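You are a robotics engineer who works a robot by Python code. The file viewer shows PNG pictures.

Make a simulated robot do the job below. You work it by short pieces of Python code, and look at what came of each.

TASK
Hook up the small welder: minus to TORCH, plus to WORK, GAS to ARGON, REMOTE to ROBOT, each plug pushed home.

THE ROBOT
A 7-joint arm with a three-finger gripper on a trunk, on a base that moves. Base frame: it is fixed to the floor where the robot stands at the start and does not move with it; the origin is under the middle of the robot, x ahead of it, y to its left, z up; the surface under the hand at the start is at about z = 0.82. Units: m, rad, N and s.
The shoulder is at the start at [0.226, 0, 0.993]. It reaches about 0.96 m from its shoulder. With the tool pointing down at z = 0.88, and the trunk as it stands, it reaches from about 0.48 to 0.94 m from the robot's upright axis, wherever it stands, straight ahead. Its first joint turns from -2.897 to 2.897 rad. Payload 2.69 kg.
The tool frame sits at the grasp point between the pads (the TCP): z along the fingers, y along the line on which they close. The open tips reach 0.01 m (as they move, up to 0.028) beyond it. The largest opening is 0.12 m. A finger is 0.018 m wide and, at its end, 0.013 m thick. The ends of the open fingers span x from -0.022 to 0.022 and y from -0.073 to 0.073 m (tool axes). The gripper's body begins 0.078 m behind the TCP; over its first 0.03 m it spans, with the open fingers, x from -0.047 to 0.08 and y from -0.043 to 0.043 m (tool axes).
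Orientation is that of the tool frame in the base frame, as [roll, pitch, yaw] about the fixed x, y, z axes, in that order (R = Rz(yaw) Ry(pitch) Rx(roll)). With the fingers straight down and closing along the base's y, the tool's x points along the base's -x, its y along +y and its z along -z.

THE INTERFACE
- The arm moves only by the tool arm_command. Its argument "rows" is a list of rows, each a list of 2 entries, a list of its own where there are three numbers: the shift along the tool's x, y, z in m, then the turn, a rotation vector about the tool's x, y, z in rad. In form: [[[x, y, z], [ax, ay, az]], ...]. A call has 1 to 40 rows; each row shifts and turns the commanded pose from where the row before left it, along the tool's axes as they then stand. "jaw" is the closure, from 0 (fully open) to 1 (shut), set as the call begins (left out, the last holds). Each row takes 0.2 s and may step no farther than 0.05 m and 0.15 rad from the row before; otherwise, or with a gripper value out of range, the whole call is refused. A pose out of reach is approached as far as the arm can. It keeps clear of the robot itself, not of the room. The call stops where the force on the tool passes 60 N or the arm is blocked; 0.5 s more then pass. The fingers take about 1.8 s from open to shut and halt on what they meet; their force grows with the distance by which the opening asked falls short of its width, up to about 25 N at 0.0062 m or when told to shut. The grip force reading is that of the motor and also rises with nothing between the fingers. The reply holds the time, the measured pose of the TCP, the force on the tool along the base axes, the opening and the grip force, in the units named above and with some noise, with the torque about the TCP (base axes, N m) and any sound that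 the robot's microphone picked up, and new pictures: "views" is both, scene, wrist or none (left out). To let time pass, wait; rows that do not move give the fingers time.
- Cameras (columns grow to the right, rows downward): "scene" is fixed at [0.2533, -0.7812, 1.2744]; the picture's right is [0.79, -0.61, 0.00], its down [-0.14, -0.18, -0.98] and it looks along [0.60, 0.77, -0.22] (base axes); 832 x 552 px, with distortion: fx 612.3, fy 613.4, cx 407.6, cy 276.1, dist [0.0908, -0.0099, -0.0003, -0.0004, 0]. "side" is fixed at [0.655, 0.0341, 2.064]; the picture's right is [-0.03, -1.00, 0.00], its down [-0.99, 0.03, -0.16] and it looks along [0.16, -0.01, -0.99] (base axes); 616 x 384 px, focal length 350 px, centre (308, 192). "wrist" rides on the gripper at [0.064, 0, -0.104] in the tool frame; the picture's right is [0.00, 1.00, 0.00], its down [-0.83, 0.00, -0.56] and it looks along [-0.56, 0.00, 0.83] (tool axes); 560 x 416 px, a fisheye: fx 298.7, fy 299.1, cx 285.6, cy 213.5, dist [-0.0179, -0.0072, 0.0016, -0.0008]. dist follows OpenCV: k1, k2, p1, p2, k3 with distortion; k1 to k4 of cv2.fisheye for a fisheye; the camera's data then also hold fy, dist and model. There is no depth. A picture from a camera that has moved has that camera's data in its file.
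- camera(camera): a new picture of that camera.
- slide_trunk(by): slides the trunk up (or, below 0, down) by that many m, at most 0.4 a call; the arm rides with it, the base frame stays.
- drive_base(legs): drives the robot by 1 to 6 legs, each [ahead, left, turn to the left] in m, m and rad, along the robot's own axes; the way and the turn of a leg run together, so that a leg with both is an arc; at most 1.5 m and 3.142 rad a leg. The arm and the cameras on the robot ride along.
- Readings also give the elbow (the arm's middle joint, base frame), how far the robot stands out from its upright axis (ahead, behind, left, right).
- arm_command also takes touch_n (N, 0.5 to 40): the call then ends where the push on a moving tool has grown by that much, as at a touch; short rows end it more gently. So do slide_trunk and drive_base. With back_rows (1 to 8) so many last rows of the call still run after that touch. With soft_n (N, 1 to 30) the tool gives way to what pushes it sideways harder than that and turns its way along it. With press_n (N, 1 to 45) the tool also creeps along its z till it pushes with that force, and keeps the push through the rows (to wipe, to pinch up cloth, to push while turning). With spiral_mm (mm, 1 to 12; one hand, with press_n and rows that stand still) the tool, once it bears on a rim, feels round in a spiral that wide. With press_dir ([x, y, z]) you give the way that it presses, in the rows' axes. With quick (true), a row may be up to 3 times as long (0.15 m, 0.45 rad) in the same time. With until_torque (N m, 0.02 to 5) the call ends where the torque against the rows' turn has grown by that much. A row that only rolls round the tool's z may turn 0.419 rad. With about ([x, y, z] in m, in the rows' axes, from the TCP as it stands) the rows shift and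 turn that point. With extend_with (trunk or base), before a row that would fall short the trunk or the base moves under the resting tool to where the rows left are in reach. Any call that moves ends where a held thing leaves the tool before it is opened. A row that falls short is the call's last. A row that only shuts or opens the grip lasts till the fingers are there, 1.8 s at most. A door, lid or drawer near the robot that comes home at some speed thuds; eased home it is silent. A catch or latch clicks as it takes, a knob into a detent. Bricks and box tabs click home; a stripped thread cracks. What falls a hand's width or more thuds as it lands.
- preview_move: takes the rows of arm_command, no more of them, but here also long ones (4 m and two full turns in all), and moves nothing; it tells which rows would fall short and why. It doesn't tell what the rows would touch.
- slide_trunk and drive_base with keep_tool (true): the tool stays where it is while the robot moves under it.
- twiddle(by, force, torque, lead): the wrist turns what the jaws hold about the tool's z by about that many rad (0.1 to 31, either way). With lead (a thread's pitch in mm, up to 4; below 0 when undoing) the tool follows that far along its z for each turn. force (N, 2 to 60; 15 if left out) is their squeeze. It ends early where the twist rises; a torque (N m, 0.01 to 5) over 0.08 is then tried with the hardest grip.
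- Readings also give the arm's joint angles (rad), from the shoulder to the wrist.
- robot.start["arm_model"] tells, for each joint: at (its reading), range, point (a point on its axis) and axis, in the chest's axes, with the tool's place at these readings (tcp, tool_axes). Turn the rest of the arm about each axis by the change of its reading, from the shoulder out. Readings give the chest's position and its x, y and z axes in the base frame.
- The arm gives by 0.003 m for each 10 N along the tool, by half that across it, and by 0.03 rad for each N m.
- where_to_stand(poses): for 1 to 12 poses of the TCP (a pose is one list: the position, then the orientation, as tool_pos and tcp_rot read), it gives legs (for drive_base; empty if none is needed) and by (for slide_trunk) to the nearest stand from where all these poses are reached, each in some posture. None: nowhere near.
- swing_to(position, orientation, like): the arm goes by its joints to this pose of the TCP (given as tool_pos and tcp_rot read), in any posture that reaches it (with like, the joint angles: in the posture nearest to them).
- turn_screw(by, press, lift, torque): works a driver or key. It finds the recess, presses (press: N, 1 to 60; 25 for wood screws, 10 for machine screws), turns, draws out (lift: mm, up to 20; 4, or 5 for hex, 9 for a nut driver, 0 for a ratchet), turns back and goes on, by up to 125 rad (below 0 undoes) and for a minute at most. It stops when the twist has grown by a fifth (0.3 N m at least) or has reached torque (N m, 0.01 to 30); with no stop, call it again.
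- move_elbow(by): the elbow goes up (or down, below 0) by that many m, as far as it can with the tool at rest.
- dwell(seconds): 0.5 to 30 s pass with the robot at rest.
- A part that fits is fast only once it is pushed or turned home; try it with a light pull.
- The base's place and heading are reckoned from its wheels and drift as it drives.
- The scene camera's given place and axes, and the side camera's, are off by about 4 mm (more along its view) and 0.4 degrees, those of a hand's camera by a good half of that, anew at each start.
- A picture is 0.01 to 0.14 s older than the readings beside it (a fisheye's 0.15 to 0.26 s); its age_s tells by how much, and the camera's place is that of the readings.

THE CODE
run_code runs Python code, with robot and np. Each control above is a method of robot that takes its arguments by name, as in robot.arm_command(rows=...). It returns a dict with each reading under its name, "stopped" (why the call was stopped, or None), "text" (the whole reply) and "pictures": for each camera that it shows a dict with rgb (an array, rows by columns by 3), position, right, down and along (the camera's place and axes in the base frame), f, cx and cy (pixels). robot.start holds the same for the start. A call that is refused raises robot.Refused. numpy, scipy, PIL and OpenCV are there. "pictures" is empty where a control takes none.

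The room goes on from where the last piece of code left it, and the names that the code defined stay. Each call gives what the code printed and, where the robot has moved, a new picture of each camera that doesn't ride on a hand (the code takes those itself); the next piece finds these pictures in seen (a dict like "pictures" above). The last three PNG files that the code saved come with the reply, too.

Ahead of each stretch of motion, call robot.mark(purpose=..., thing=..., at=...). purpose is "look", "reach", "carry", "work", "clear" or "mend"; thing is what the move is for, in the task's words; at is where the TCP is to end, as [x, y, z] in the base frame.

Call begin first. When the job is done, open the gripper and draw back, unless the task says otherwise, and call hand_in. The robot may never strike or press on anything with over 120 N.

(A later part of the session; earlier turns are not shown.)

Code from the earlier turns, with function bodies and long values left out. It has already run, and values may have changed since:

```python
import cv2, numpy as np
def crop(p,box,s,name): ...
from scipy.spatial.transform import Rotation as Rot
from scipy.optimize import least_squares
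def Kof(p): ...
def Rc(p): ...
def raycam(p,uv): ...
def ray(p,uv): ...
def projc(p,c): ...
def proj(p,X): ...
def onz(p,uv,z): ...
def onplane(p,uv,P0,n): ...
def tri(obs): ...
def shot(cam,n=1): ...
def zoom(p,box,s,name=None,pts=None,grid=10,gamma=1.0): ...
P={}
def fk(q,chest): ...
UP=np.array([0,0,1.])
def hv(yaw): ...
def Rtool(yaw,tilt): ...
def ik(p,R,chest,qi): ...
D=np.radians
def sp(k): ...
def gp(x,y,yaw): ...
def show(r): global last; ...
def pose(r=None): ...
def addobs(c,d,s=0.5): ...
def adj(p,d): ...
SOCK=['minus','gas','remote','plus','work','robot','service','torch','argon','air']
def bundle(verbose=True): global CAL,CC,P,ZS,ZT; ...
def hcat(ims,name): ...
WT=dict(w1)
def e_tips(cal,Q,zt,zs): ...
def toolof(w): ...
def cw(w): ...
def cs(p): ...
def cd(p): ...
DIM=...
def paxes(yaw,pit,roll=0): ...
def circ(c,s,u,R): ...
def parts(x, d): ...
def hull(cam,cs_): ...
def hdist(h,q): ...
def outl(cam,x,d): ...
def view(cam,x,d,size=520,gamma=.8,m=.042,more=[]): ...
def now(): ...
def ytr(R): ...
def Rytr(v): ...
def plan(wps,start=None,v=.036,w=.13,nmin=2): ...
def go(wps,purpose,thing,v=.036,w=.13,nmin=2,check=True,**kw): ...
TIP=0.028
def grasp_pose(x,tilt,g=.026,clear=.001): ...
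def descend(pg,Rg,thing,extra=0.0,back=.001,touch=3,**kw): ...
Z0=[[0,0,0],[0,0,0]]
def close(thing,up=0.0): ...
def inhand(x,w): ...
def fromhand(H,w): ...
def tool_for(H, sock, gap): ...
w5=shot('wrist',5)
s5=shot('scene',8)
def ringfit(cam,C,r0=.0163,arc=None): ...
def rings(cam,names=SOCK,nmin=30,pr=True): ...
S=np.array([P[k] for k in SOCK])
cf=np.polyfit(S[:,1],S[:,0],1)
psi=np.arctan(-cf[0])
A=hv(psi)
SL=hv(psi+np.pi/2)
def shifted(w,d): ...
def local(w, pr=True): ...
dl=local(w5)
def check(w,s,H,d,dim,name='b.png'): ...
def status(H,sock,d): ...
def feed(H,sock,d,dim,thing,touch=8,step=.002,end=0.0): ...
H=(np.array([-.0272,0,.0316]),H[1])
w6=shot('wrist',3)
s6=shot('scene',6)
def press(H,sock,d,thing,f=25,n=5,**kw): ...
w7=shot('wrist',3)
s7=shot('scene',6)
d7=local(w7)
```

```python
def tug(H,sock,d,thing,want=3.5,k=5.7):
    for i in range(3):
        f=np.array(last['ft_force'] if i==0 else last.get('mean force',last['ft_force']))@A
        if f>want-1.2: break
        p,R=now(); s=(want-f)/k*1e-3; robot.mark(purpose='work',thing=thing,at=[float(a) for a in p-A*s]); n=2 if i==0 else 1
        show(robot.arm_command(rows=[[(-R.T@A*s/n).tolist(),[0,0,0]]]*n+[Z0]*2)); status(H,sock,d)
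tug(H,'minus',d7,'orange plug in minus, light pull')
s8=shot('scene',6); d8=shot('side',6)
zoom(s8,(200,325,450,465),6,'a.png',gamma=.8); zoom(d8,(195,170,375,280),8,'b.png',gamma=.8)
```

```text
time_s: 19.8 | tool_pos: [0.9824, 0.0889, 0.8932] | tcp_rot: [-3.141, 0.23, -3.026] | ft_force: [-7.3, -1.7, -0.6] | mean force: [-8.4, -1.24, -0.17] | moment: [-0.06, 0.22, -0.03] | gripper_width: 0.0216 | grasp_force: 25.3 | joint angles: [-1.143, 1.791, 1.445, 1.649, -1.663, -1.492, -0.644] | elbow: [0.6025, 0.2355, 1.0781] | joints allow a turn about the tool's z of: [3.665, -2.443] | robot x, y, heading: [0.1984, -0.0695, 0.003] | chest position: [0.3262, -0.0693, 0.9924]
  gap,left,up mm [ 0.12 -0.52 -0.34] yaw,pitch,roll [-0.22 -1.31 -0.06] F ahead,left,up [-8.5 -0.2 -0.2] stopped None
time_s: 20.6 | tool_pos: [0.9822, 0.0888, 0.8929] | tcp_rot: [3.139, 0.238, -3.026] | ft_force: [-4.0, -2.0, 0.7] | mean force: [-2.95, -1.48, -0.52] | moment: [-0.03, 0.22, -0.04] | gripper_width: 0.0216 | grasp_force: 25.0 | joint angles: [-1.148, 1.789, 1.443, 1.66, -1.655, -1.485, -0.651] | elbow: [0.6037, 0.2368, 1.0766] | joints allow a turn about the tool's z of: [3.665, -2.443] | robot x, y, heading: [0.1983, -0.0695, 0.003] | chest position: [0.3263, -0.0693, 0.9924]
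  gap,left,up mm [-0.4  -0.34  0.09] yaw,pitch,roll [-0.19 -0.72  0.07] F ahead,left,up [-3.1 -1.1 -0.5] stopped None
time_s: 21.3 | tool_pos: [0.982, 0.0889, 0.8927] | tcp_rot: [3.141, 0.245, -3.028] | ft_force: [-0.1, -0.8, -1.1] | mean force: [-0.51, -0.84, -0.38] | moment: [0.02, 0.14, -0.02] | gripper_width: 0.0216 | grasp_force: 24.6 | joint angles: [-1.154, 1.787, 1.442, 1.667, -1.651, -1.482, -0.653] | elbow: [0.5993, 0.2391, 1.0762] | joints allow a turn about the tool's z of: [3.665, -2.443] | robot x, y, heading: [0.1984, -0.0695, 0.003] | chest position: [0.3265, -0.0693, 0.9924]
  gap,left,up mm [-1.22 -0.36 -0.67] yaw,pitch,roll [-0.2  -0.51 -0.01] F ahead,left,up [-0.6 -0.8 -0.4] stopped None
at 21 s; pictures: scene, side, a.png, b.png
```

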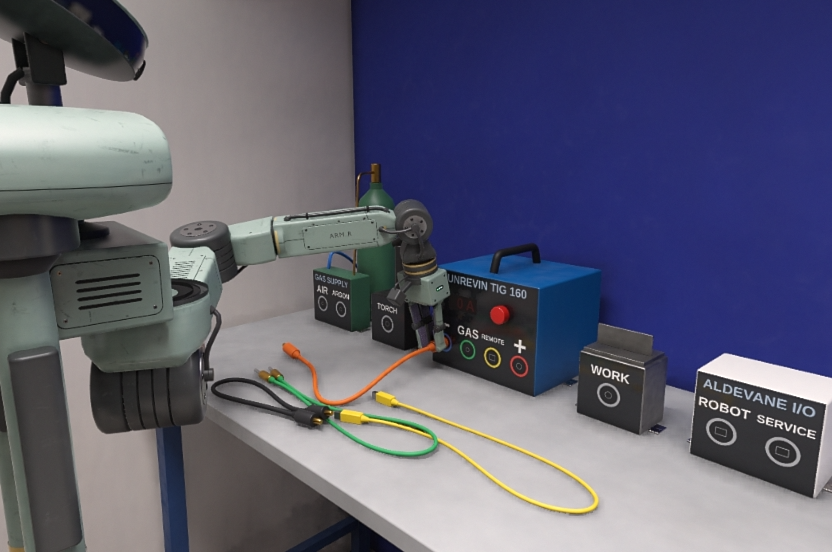

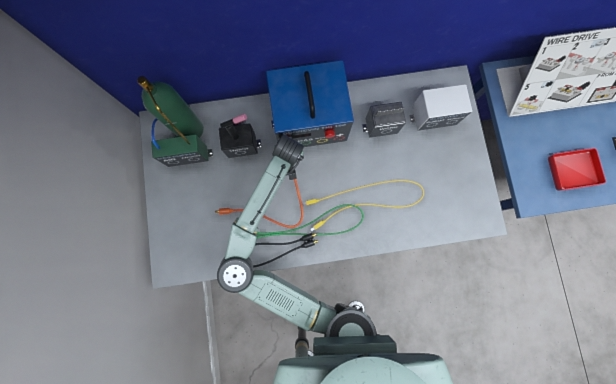

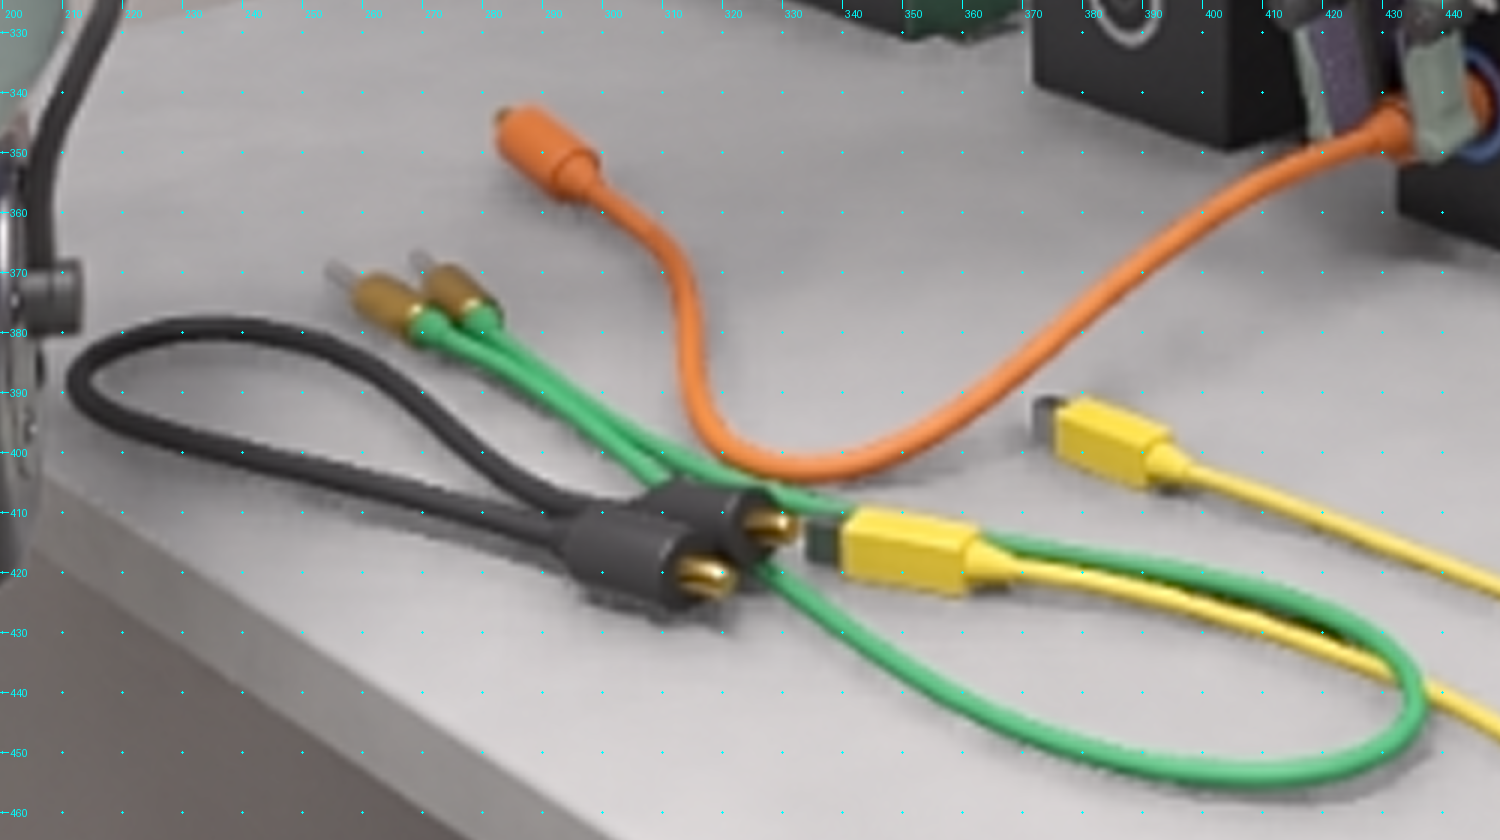

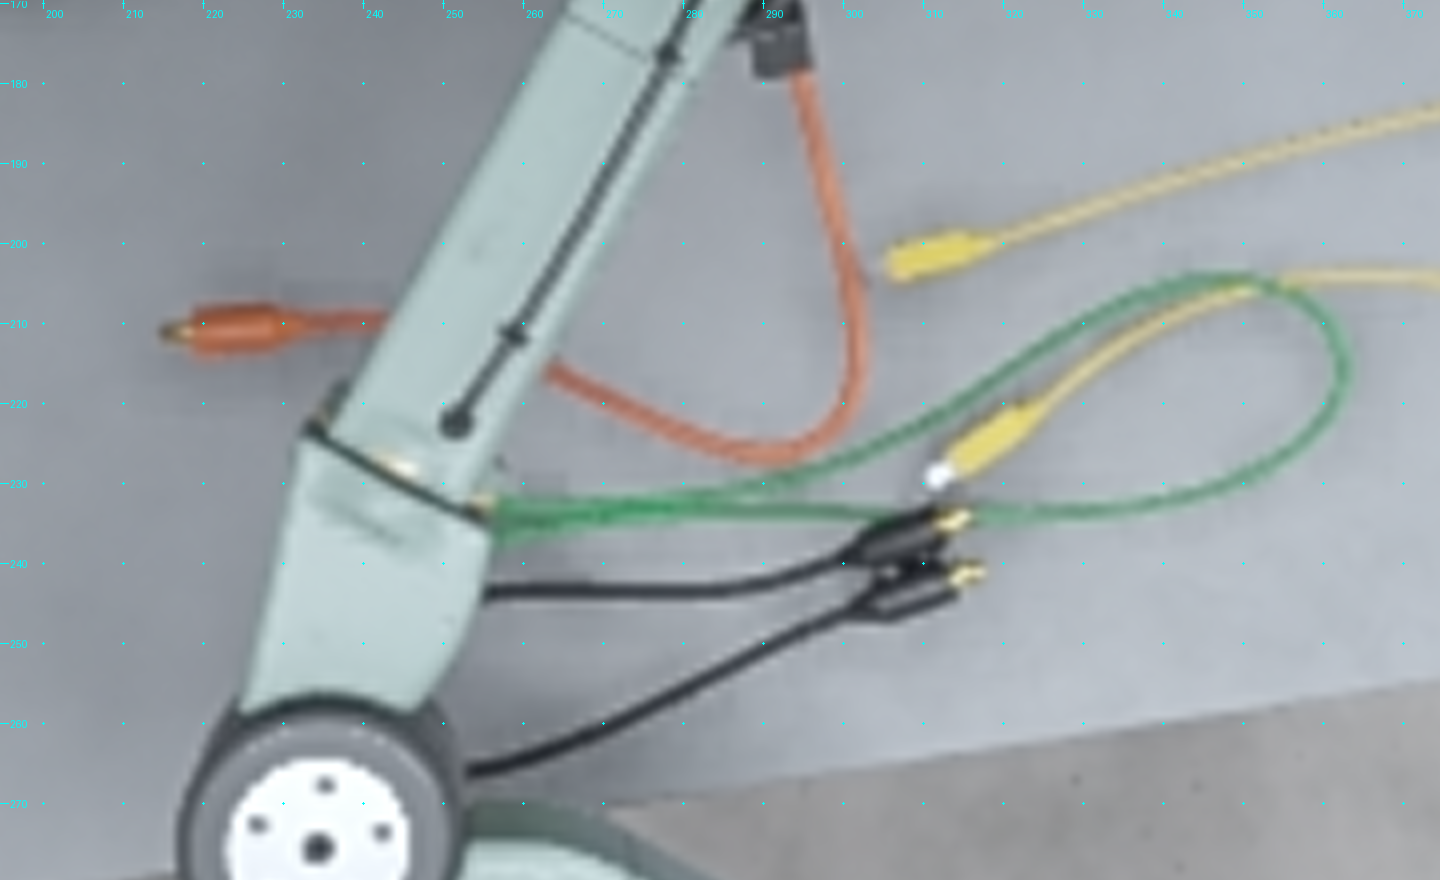

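```python
def tug(H,sock,d,thing,want=3.5,k=2.55):
    f=np.array(last['ft_force'])@A
    if 'mean force' in last and abs(np.array(last['mean force'])@A-f)<1.2: f=np.array(last['mean force'])@A
    p,R=now(); s=(want-f)/k*1e-3; robot.mark(purpose='work',thing=thing,at=[float(a) for a in p]); n=max(1,int(np.ceil(s/.004)))
    show(robot.arm_command(rows=[[(-R.T@A*s/n).tolist(),[0,0,0]]]*n+[Z0]*2)); return status(H,sock,d)
tug(H,'minus',d7,'orange plug in minus, light pull',4)
def plug2(obs_tip,obs_rear,dim):
    T,r1=tri(obs_tip); B,r2=tri(obs_rear); d=T-B; L=np.linalg.norm(d); a=d/L
    print('tip',T,r1.round(1),'rear',B,r2.round(1),'len',L)
    c=(T+B)/2+a*(dim['L']-dim['l'])/2
    return np.r_[c,np.arctan2(a[1],a[0]),np.arcsin(a[2])]
x=plug2([(cs(s8),np.array((284.3,344.8))),(cd(d8),np.array((214.4,211.2)))],[(cs(s8),np.array((295.6,353.6))),(cd(d8),np.array((228.7,210.2)))],DIM['pow']); print(x[:3],np.degrees(x[3:]))
hcat([view(cs(s8),x,DIM['pow'],700),view(cd(d8),x,DIM['pow'],700)],'a.png')
```

```text
time_s: 22.0 | tool_pos: [0.9813, 0.0888, 0.8924] | tcp_rot: [3.141, 0.254, -3.029] | ft_force: [4.8, -0.4, -1.4] | mean force: [5.9, -0.39, -0.64] | moment: [0.02, -0.05, -0.05] | gripper_width: 0.0216 | grasp_force: 24.9 | joint angles: [-1.159, 1.785, 1.44, 1.677, -1.646, -1.475, -0.656] | elbow: [0.5987, 0.2386, 1.0758] | joints allow a turn about the tool's z of: [3.665, -2.443] | robot x, y, heading: [0.1984, -0.0695, 0.003] | chest position: [0.3279, -0.069, 0.9927]
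  gap,left,up mm [-1.    0.47 -0.71] yaw,pitch,roll [-0.29 -0.01 -0.13] F ahead,left,up [ 5.8 -1.1 -0.6] stopped None
tip [0.7951 0.3564 0.8356] [-0.3  0.   0.2 -0.5] rear [0.7968 0.3082 0.8295] [-0.1  0.   0.1 -0.2] len 0.04868459033282932
[0.7956 0.3427 0.8339] [92.0006  7.2012]
at 22 s; pictures: scene, side, a.png
```

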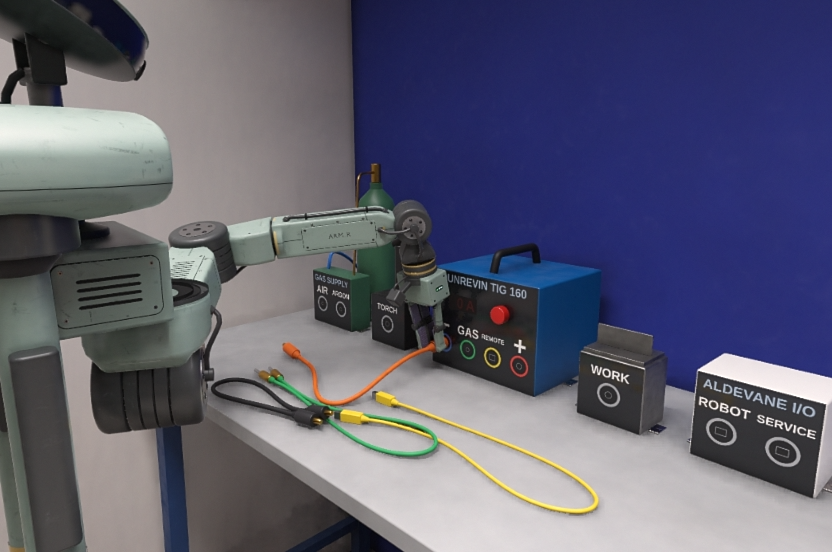

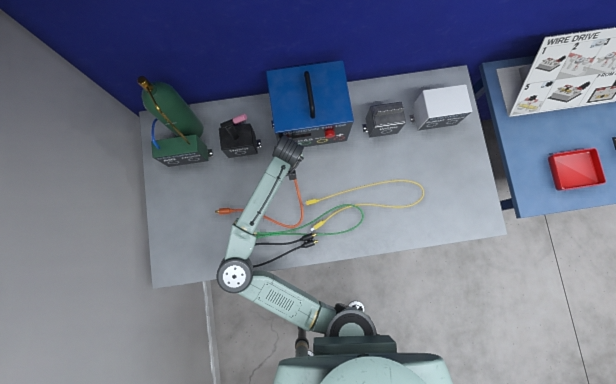

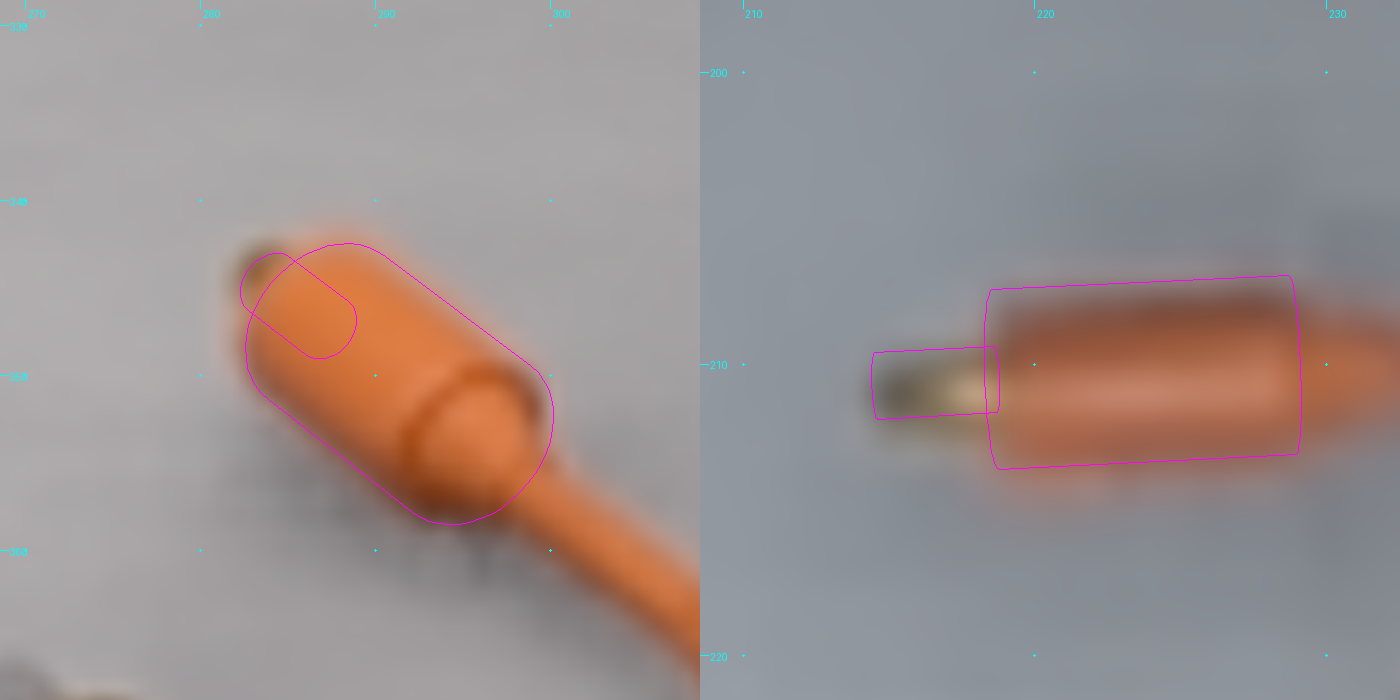

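```python
def release(thing,jaw=.71):
    p,R=now(); p1=p+UP*.04-A*.022
    rows=[Z0]+plan([(p1,R)],start=(p,R),v=.03)
    robot.mark(purpose='clear',thing=thing,at=[float(a) for a in p1]); return show(robot.arm_command(rows=rows,jaw=jaw))
x[:3]+=[-.0005,0,.0007]; x[3]=D(92.5); x[4]=D(7.5)
pg,Rg=grasp_pose(x,D(19))
release('orange plug in minus')
r=go([(np.array([.87,.2,.935]),Rtool(D(50),D(17))),(pg+UP*.04,Rg)],'reach','orange lead, plug for TORCH')
w9=shot('wrist',4); s9=shot('scene',6)
zoom(w9,(0,0,560,416),2.5,'a.png',grid=20,pts=outl(cw(w9),x,DIM['pow']))
hcat([view(cw(w9),x,DIM['pow'],800),view(cs(s9),np.r_[P['minus'],psi,0],DIM['pow'],800)],'b.png')
```

```text
time_s: 24.3 | tool_pos: [0.9583, 0.0871, 0.9319] | tcp_rot: [3.141, 0.252, -3.029] | ft_force: [-0.7, 0.0, 0.1] | moment: [0.01, 0.04, 0.0] | gripper_width: 0.035 | grasp_force: 0.2 | joint angles: [-1.204, 1.826, 1.358, 1.719, -1.7, -1.539, -0.668] | elbow: [0.5848, 0.2405, 1.0905] | joints allow a turn about the tool's z of: [3.665, -2.269] | robot x, y, heading: [0.1983, -0.0695, 0.003] | chest position: [0.3276, -0.0689, 0.9927]
time_s: 27.6 | tool_pos: [0.7961, 0.3075, 0.8957] | tcp_rot: [3.135, 0.333, -1.528] | ft_force: [-1.0, 0.7, -0.3] | moment: [0.02, -0.02, 0.01] | gripper_width: 0.035 | grasp_force: 0.0 | joint angles: [-1.634, 1.927, 1.517, 1.826, -1.607, -1.616, -1.808] | elbow: [0.4408, 0.2694, 1.1184] | joints allow a turn about the tool's z of: [4.712, -1.047] | robot x, y, heading: [0.1983, -0.0695, 0.003] | chest position: [0.3275, -0.069, 0.9925]
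14 rows; now [0.7962 0.3083 0.8967] [92.55 19.14  0.26] err mm [-0.4 -0.5  1.8] deg [0.05 0.14 0.26]
at 28 s; pictures: scene, side, a.png, b.png
```

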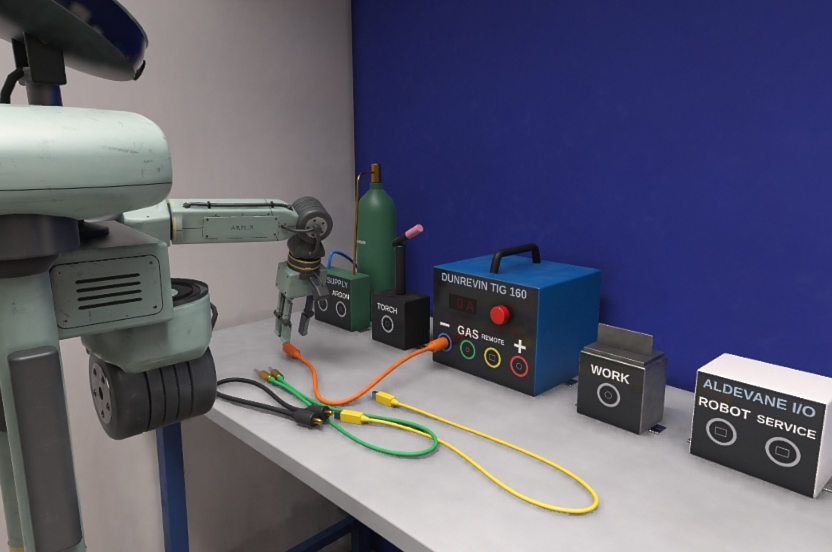

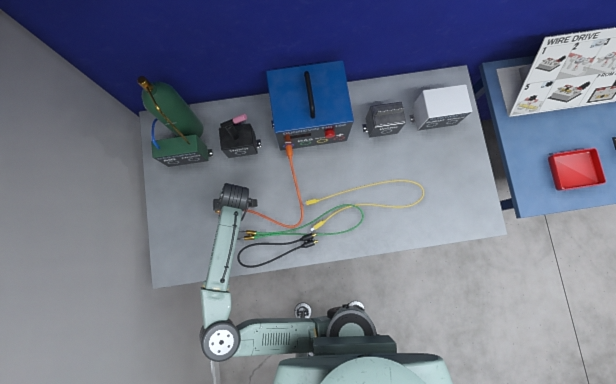

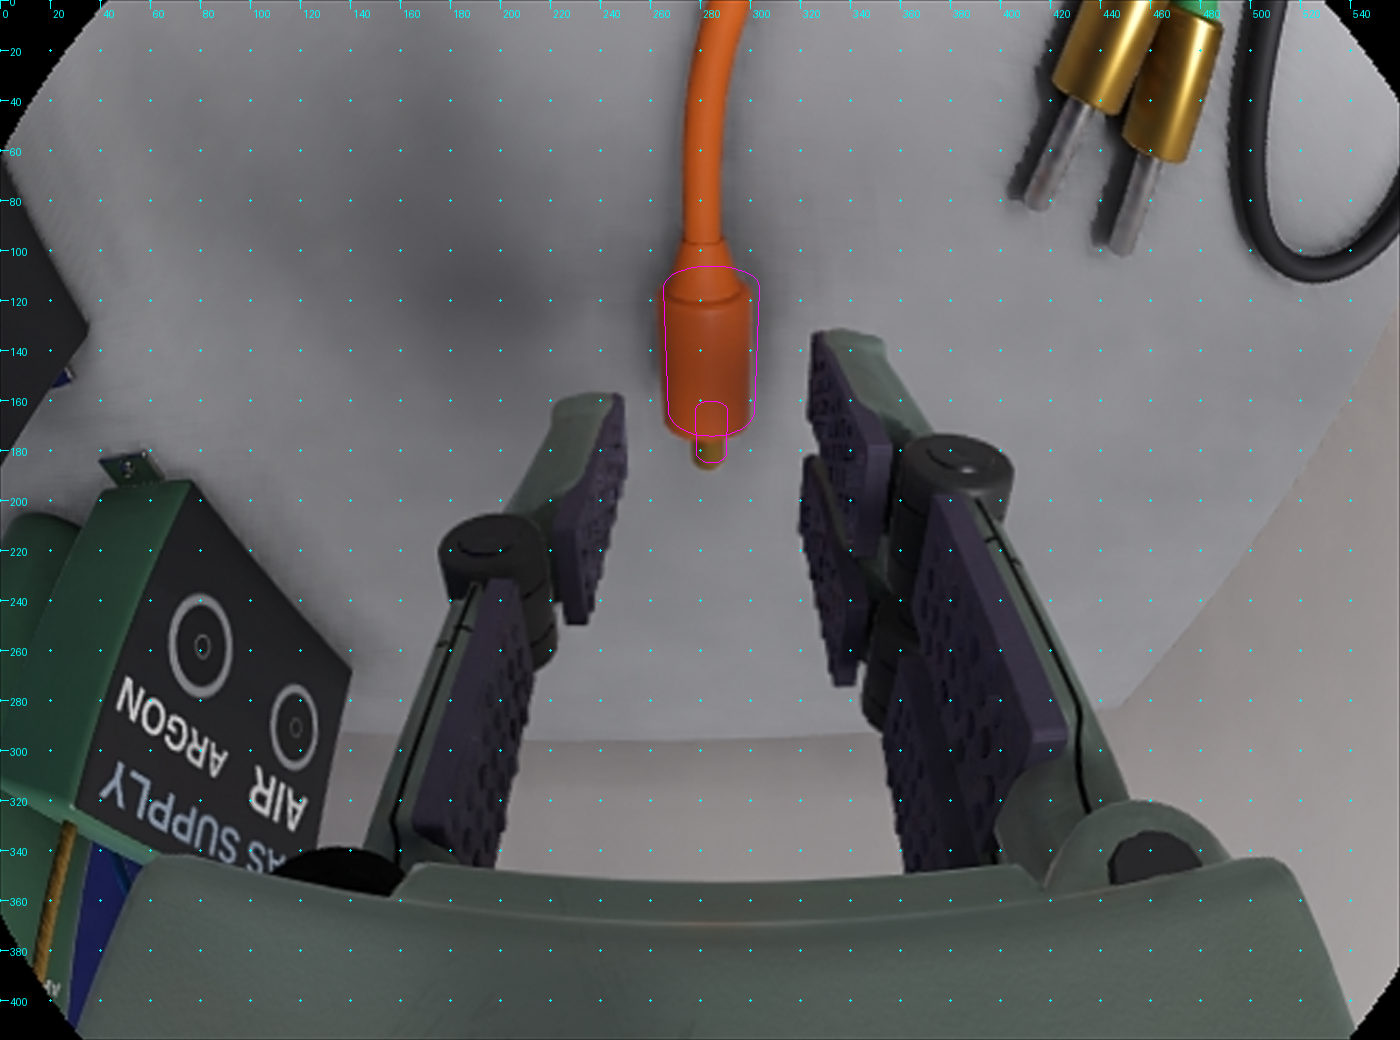

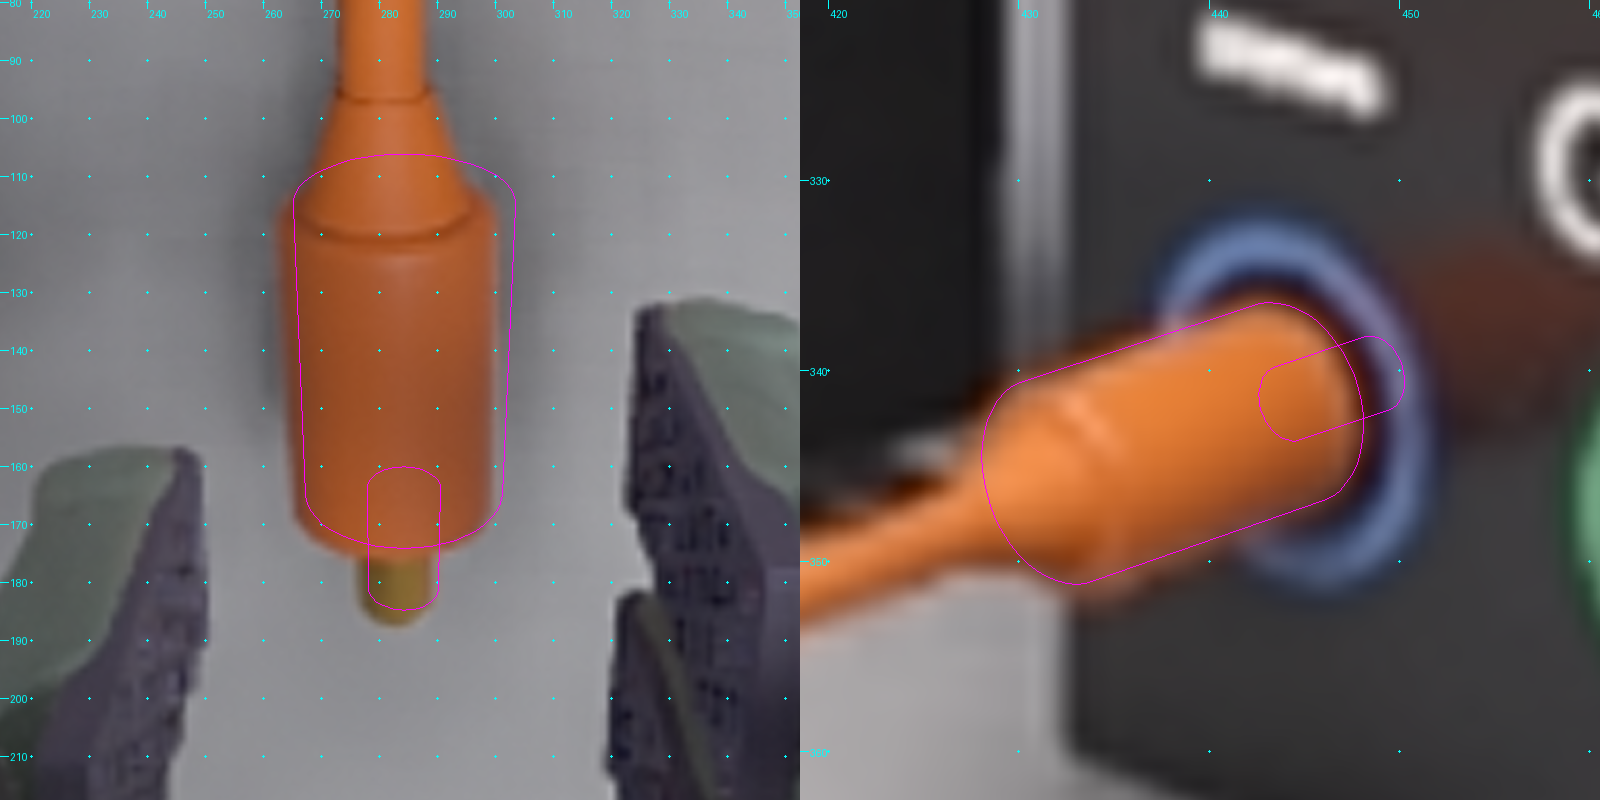

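```python
H1=H
FE={}
for nm,uv,rad in [('small',(285.3,149),.0047),('base',(285.2,176),.0081),('front',(285.3,232.3),.0103),('tip',(285.5,238),.003)]:
    X=onplane(cw(WT),uv,H1[0]+H1[1][:,2]*rad,H1[1][:,2]); q=H1[1].T@(X-H1[0]); FE[nm]=(q[0],rad); print(nm,q)
DIM['pow']['fe']=FE
def fepts(x,dim,names):
    a,s,u=paxes(*x[3:5]); return np.array([x[:3]+a*dim['fe'][k][0]+u*dim['fe'][k][1] for k in names])
def fitplug(cam,x0,dim,obs,sz=.001,sp=3,table=True,more=None):
    def f(x):
        r=[((proj(cam,fepts(x,dim,obs))-np.array(list(obs.values())))/.4).ravel(),[(x[4]-x0[4])/D(sp)]]
        if table: r.append([(x[2]-np.sin(x[4])*dim['L']-dim['R']-ZT)/sz])
        else: r.append([(x[2]-x0[2])/sz])
        if more: r.append(more(x))
        return np.concatenate(r)
    s=least_squares(f,x0[:5],x_scale=[.001]*3+[.02]*2); print('fit',s.x[:3],np.degrees(s.x[3:]).round(2),'res',s.fun.round(1)); return s.x
x=fitplug(cw(w9),x,DIM['pow'],{'small':(280.6,97.2),'base':(281.2,121),'front':(282.3,176.2),'tip':(282.8,187.5)})
pg,Rg=grasp_pose(x,D(19),clear=.0012); print(pg)
def down(pg,Rg,thing):
    rows=plan([(pg,Rg)],v=.014); robot.mark(purpose='reach',thing=thing,at=[float(a) for a in pg])
    r=show(robot.arm_command(rows=rows,touch_n=4)); p,R=now(); print('now',p,np.degrees(ytr(R)).round(2),'err mm',((p-pg)*1000).round(1)); return r
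r=down(pg,Rg,'orange lead, plug for TORCH')
if r['stopped'] is None and abs(r['ft_force'][2])<2: r=close('orange lead, plug for TORCH')
w10=shot('wrist',4); s10=shot('scene',6)
hcat([view(cw(w10),x,DIM['pow'],800,gamma=.7),view(cs(s10),x,DIM['pow'],800)],'a.png')
```

```text
small [-0.0493 -0.      0.0047]
base [-0.0372 -0.      0.0081]
front [-0.0005  0.0001  0.0103]
tip [0.0141 0.0003 0.003 ]
fit [0.7961 0.3443 0.8361] [93.44  8.01] res [ 0.3  1.1 -0.3 -1.4  0.   0.8  0.1 -0.5  0.2  0.2]
[0.7981 0.3108 0.8551]
time_s: 29.7 | tool_pos: [0.7973, 0.3122, 0.855] | tcp_rot: [3.142, 0.327, -1.511] | ft_force: [0.6, 1.0, 0.4] | moment: [0.02, 0.01, -0.02] | gripper_width: 0.035 | grasp_force: 0.0 | joint angles: [-1.623, 1.876, 1.587, 1.843, -1.548, -1.564, -1.852] | elbow: [0.4446, 0.2758, 1.1025] | joints allow a turn about the tool's z of: [4.712, -1.222] | robot x, y, heading: [0.1984, -0.0695, 0.003] | chest position: [0.3267, -0.0686, 0.995]
now [0.7981 0.3104 0.8568] [93.46 18.61 -0.03] err mm [-0.  -0.4  1.7]
time_s: 30.5 | tool_pos: [0.7974, 0.3121, 0.8548] | tcp_rot: [3.142, 0.325, -1.511] | ft_force: [0.2, 0.5, 0.7] | mean force: [0.17, 0.27, 0.02] | moment: [-0.03, 0.03, 0.01] | gripper_width: 0.022 | grasp_force: 25.2 | joint angles: [-1.625, 1.876, 1.587, 1.843, -1.548, -1.564, -1.852] | elbow: [0.4446, 0.2758, 1.1025] | joints allow a turn about the tool's z of: [4.712, -1.222] | robot x, y, heading: [0.1983, -0.0695, 0.003] | chest position: [0.3268, -0.0686, 0.9948]
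at 31 s; pictures: scene, side, a.png
```

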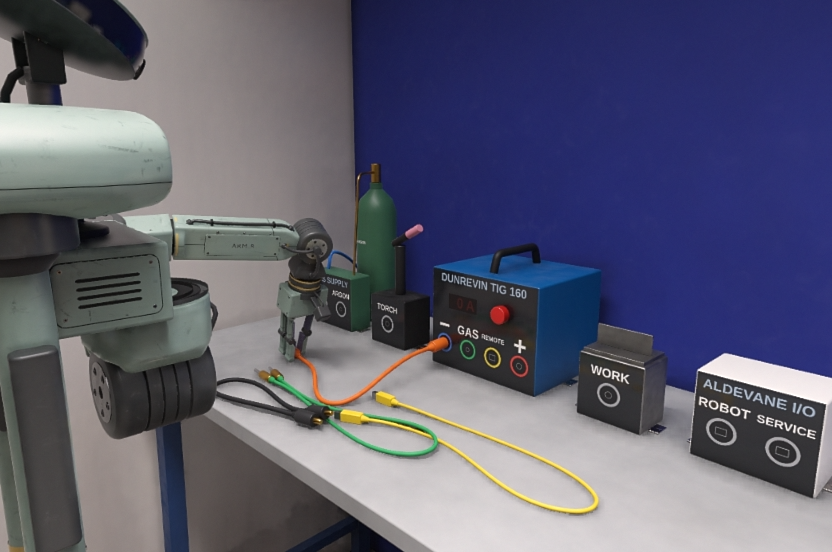

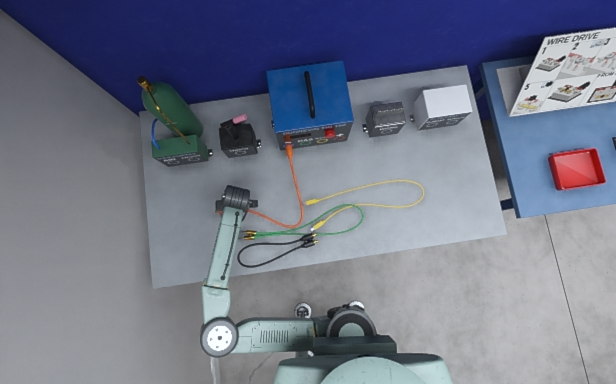

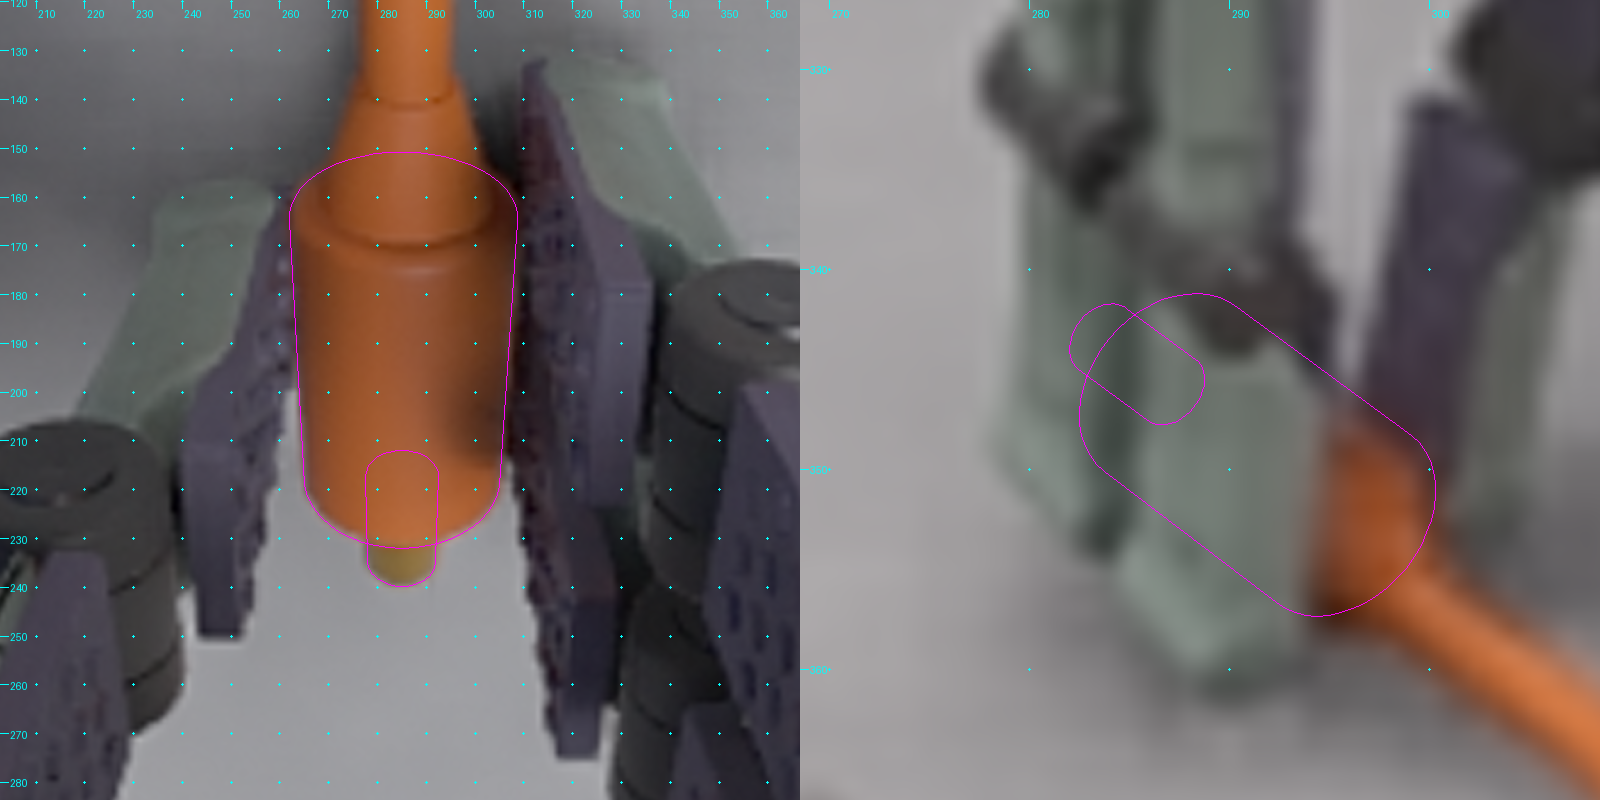

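```python
x=fitplug(cw(w10),x,DIM['pow'],{'small':(285.8,141),'base':(285.6,170),'front':(285.2,231.7),'tip':(285.2,239.8)})
H=inhand(x,w10); print(H)
p,R=now(); pt,Rt=tool_for(H,P['torch']+UP*.001,.014+.02)
r=go([(p+[.008,0,.03],Rtool(D(88),D(18))),(np.array([.87,.275,.90]),Rtool(D(38),D(13))),(pt,Rt)],'carry','orange lead, plug to TORCH',v=.03)
w11=shot('wrist',5); s11=shot('scene',8); dl=local(w11); check(w11,s11,H,dl,DIM['pow']); status(H,'torch',dl)
```

```text
fit [0.796  0.3438 0.8372] [93.38  8.83] res [-0.   1.   0.  -1.1  0.1 -0.2 -0.1  0.2  0.3  0.8]
(array([-0.0255,  0.0001,  0.029 ]), array([[-0.9855, -0.0013, -0.1697],
       [-0.0013,  1.    , -0.0004],
       [ 0.1697, -0.0001, -0.9855]]))
time_s: 33.7 | tool_pos: [0.9314, 0.2545, 0.8906] | tcp_rot: [3.136, 0.175, -3.019] | ft_force: [0.6, 0.3, -0.3] | moment: [0.01, -0.02, 0.03] | gripper_width: 0.022 | grasp_force: 24.8 | joint angles: [-1.358, 1.758, 1.436, 1.484, -1.696, -1.552, -0.271] | elbow: [0.5359, 0.265, 1.069] | joints allow a turn about the tool's z of: [3.142, -2.793] | robot x, y, heading: [0.1983, -0.0695, 0.003] | chest position: [0.3268, -0.0696, 0.9938]
14 rows; now [0.9332 0.2551 0.8919] [7.02 9.96 0.24] err mm [ 1.2  1.5 -1.6] deg [0.17 0.19 0.26]
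local shift ahead,left,up mm [-4.23  1.    0.81] [('minus', [3.2, 3.0]), ('torch', [-0.1, 0.0]), ('argon', [2.6, -3.0])]
  gap,left,up mm [36.76  2.54  0.31] yaw,pitch,roll [0.17 0.19 0.26] F ahead,left,up [ 0.6  0.2 -0.3] stopped None
at 34 s; pictures: scene, side, b.png
```

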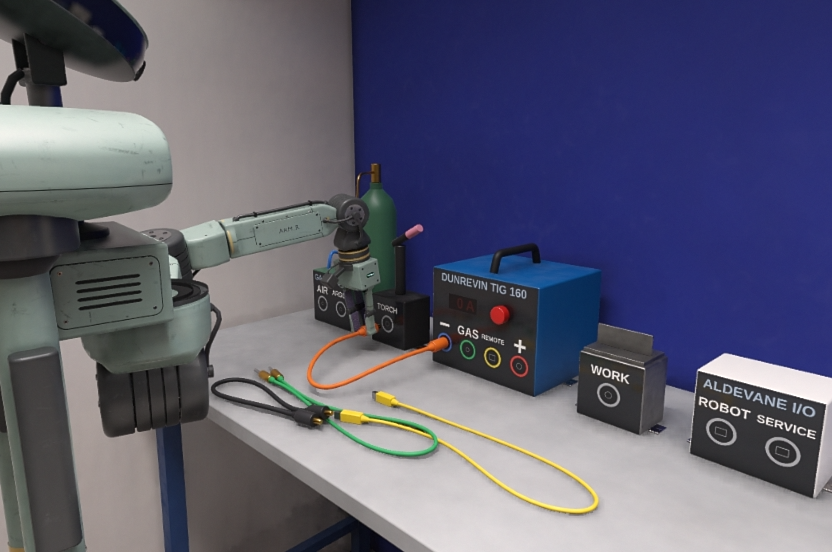

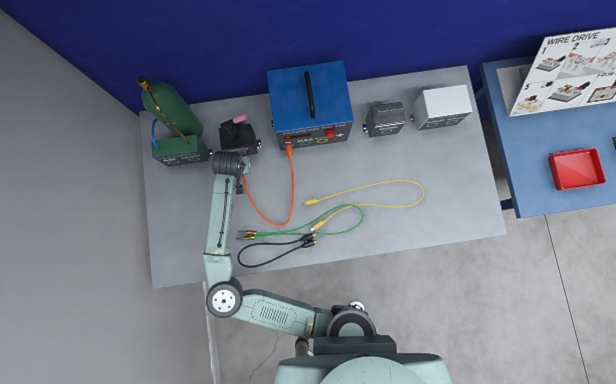

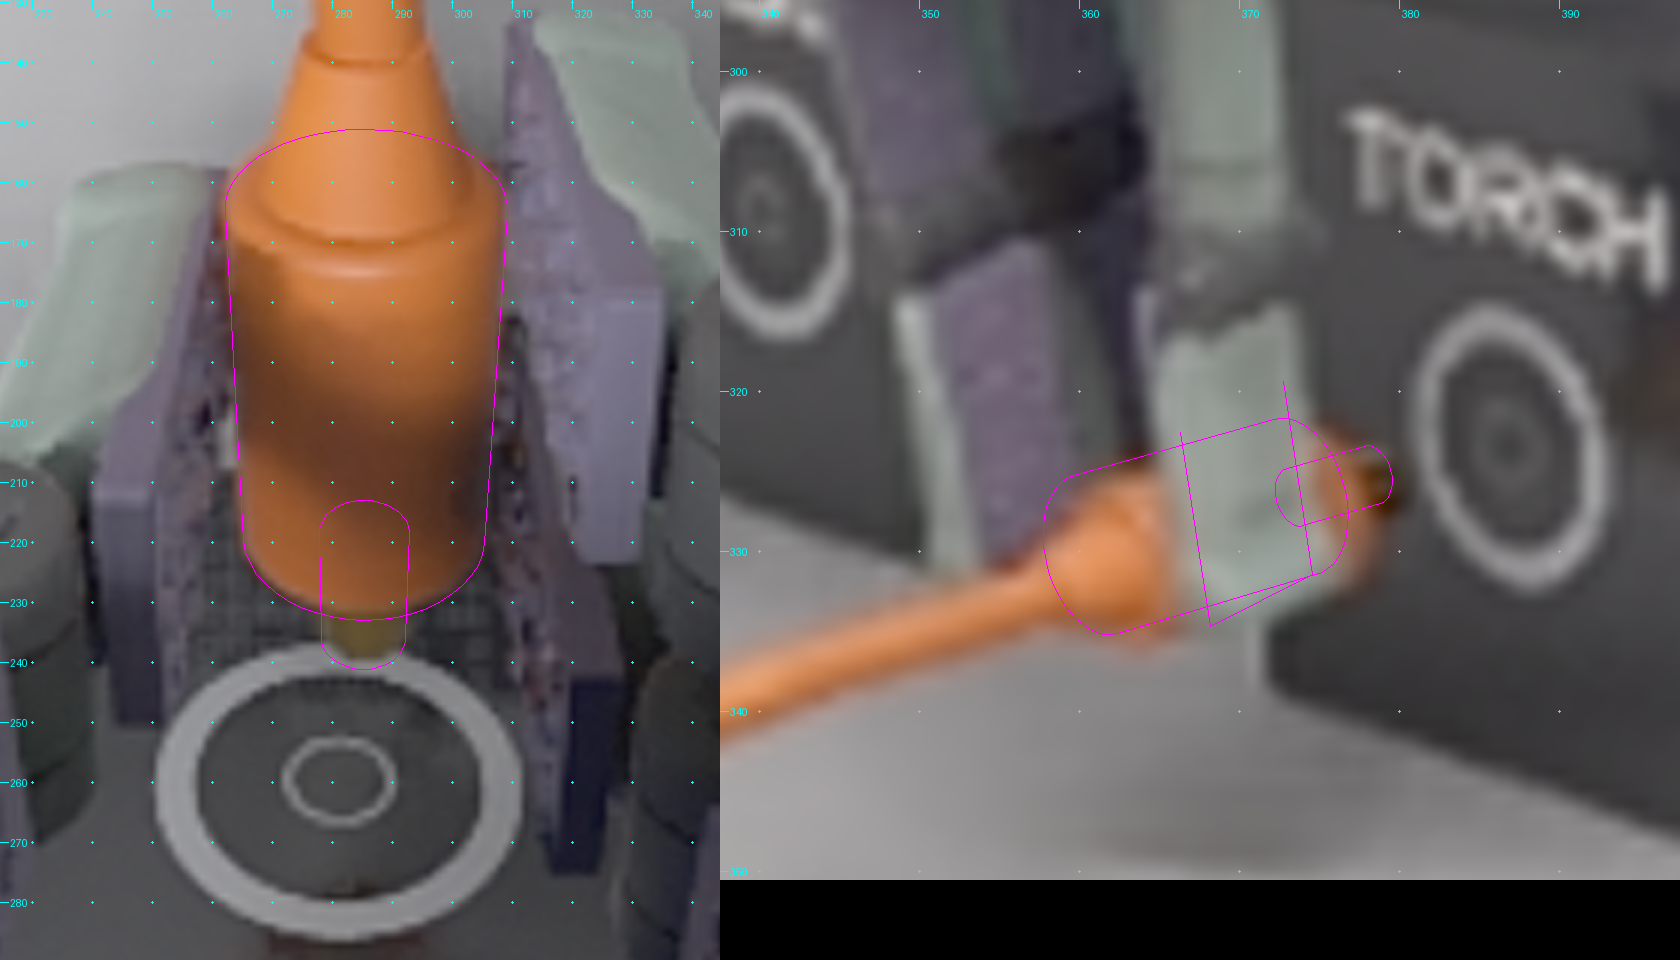

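```python
def shifted(w,d):
    q=dict(w); d=np.array(d)
    if len(d)==3: q['position']=w['position']+d; return q
    p,_=toolof(w); Q=Rot.from_rotvec(d[3:]).as_matrix(); q['position']=p+d[:3]+Q@(w['position']-p); q['right'],q['down'],q['along']=(Q@Rc(w)).T; return q
def local(w,pts={},pr=True,more=None,skip=()):
    d=np.zeros(6)
    for it in range(3):
        cam=cw(shifted(w,d)); res=[]
        for k in SOCK:
            u=proj(cam,P[k])
            if k in skip or not(10<u[0]<550 and 0<u[1]<416): continue
            f=ringfit(cam,P[k],.017)
            if f is not None and f[2]>=28 and f[3]<.35: res.append((k,proj(cam,f[0]),f[1]/np.linalg.norm(f[0]-cam['position']),f[2]))
        def fr(d):
            cam=cw(shifted(w,d))
            return np.concatenate([np.r_[(proj(cam,P[k])-u)/((.2+abs(u[0]-285)/600)*(1 if n>50 else 2)),(a*np.linalg.norm(P[k]-cam['position'])-.01703)/(.0001 if n>55 else .001)] for k,u,a,n in res]+[(proj(cam,P[k])-u)/1. for k,u in pts.items()]+[d[:3]/.0025,d[3:]/[.006,.006,.012]]+([more(d)] if more else []))
        s=least_squares(fr,d,x_scale=.001); d=s.x
    if pr:
        cam=cw(shifted(w,d))
        print('local shift ahead,left,up mm',(np.array([d[:3]@A,d[:3]@SL,d[2]])*1e3).round(2),'rot deg',np.degrees([d[3:]@A,d[3:]@SL,d[5]]).round(2),[(k,n,(proj(cam,P[k])-u).round(1).tolist(),round(a*np.linalg.norm(P[k]-cam['position'])*1e3,2)) for k,u,a,n in res],[(k,(proj(cam,P[k])-u).round(1).tolist()) for k,u in pts.items()])
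    return d
def unshift(pose_,d):
    return pose_[0]-d[:3],Rot.from_rotvec(-d[3:]).as_matrix()@pose_[1]
def feed(H,sock,d,dim,thing,touch=8,step=.002,end=0.0):
    p1,R1=unshift(tool_for(H,P[sock],dim['l']+.004),d); rows=plan([(p1,R1)],v=.008,w=.05)
    n=int(np.ceil((dim['l']+.004-end)/step)); rows+=[[(H[1][:,0]*(dim['l']+.004-end)/n).tolist(),[0,0,0]]]*n
    robot.mark(purpose='work',thing=thing,at=[float(a) for a in unshift(tool_for(H,P[sock],0),d)[0]])
    show(robot.arm_command(rows=rows,touch_n=touch)); return status(H,sock,d)
def press(H,sock,d,thing,f=25,n=6,**kw):
    robot.mark(purpose='work',thing=thing,at=[float(a) for a in unshift(tool_for(H,P[sock],0),d)[0]])
    show(robot.arm_command(rows=[Z0]*n,press_n=f,press_dir=H[1][:,0].tolist(),**kw)); return status(H,sock,d)
for w in (w5,w6,w7,w9): local(w)
dl=local(w11); check(w11,s11,H,dl,DIM['pow']); status(H,'torch',dl)
CORN=[k for k in P if k[1]=='_' and k[0] in 'WKITG']
zoom(w11,(0,130,560,360),3,'a.png',grid=20,pts=[proj(cw(shifted(w11,dl)),P[k]) for k in SOCK+CORN],gamma=.7)
```

```text
local shift ahead,left,up mm [-0.15  0.04 -1.23] rot deg [0.09 0.03 0.02] [('minus', 72, [0.0, 0.0], np.float64(17.1)), ('gas', 30, [-0.1, -0.0], np.float64(17.1)), ('remote', 72, [-0.2, -0.1], np.float64(17.11)), ('plus', 72, [-0.3, -0.0], np.float64(17.14)), ('torch', 72, [0.2, -0.0], np.float64(17.07))] []
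local shift ahead,left,up mm [-0.3  -0.18 -0.36] rot deg [-0.01  0.01  0.17] [('minus', 29, [0.2, -0.0], np.float64(17.04)), ('gas', 52, [-0.1, -0.0], np.float64(17.18)), ('remote', 72, [-0.1, -0.0], np.float64(17.12)), ('plus', 72, [-0.2, 0.1], np.float64(17.14)), ('torch', 72, [0.1, 0.0], np.float64(17.1))] []
local shift ahead,left,up mm [-0.02  0.05 -0.29] rot deg [0.06 0.   0.15] [('gas', 58, [0.1, -0.0], np.float64(17.13)), ('remote', 72, [-0.2, -0.0], np.float64(17.11)), ('plus', 72, [-0.5, 0.1], np.float64(17.13)), ('torch', 72, [0.5, 0.0], np.float64(17.14))] []
local shift ahead,left,up mm [-1.9  -0.8  -0.77] rot deg [0.   0.07 0.22] [('argon', 72, [-0.0, -0.1], np.float64(17.03)), ('air', 72, [0.1, 0.1], np.float64(16.99))] []
local shift ahead,left,up mm [-3.61 -0.96  0.34] rot deg [0.24 0.02 1.53] [('minus', 47, [-0.1, -0.0], np.float64(17.14)), ('gas', 66, [-0.2, -0.1], np.float64(17.13)), ('torch', 67, [-0.0, 0.0], np.float64(17.1)), ('argon', 72, [0.3, -0.1], np.float64(17.07)), ('air', 72, [0.3, -0.0], np.float64(17.06))] []
  gap,left,up mm [36.17  1.48 -0.16] yaw,pitch,roll [1.7  0.17 0.5 ] F ahead,left,up [ 0.6  0.2 -0.3] stopped None
at 34 s; pictures: b.png, a.png
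```

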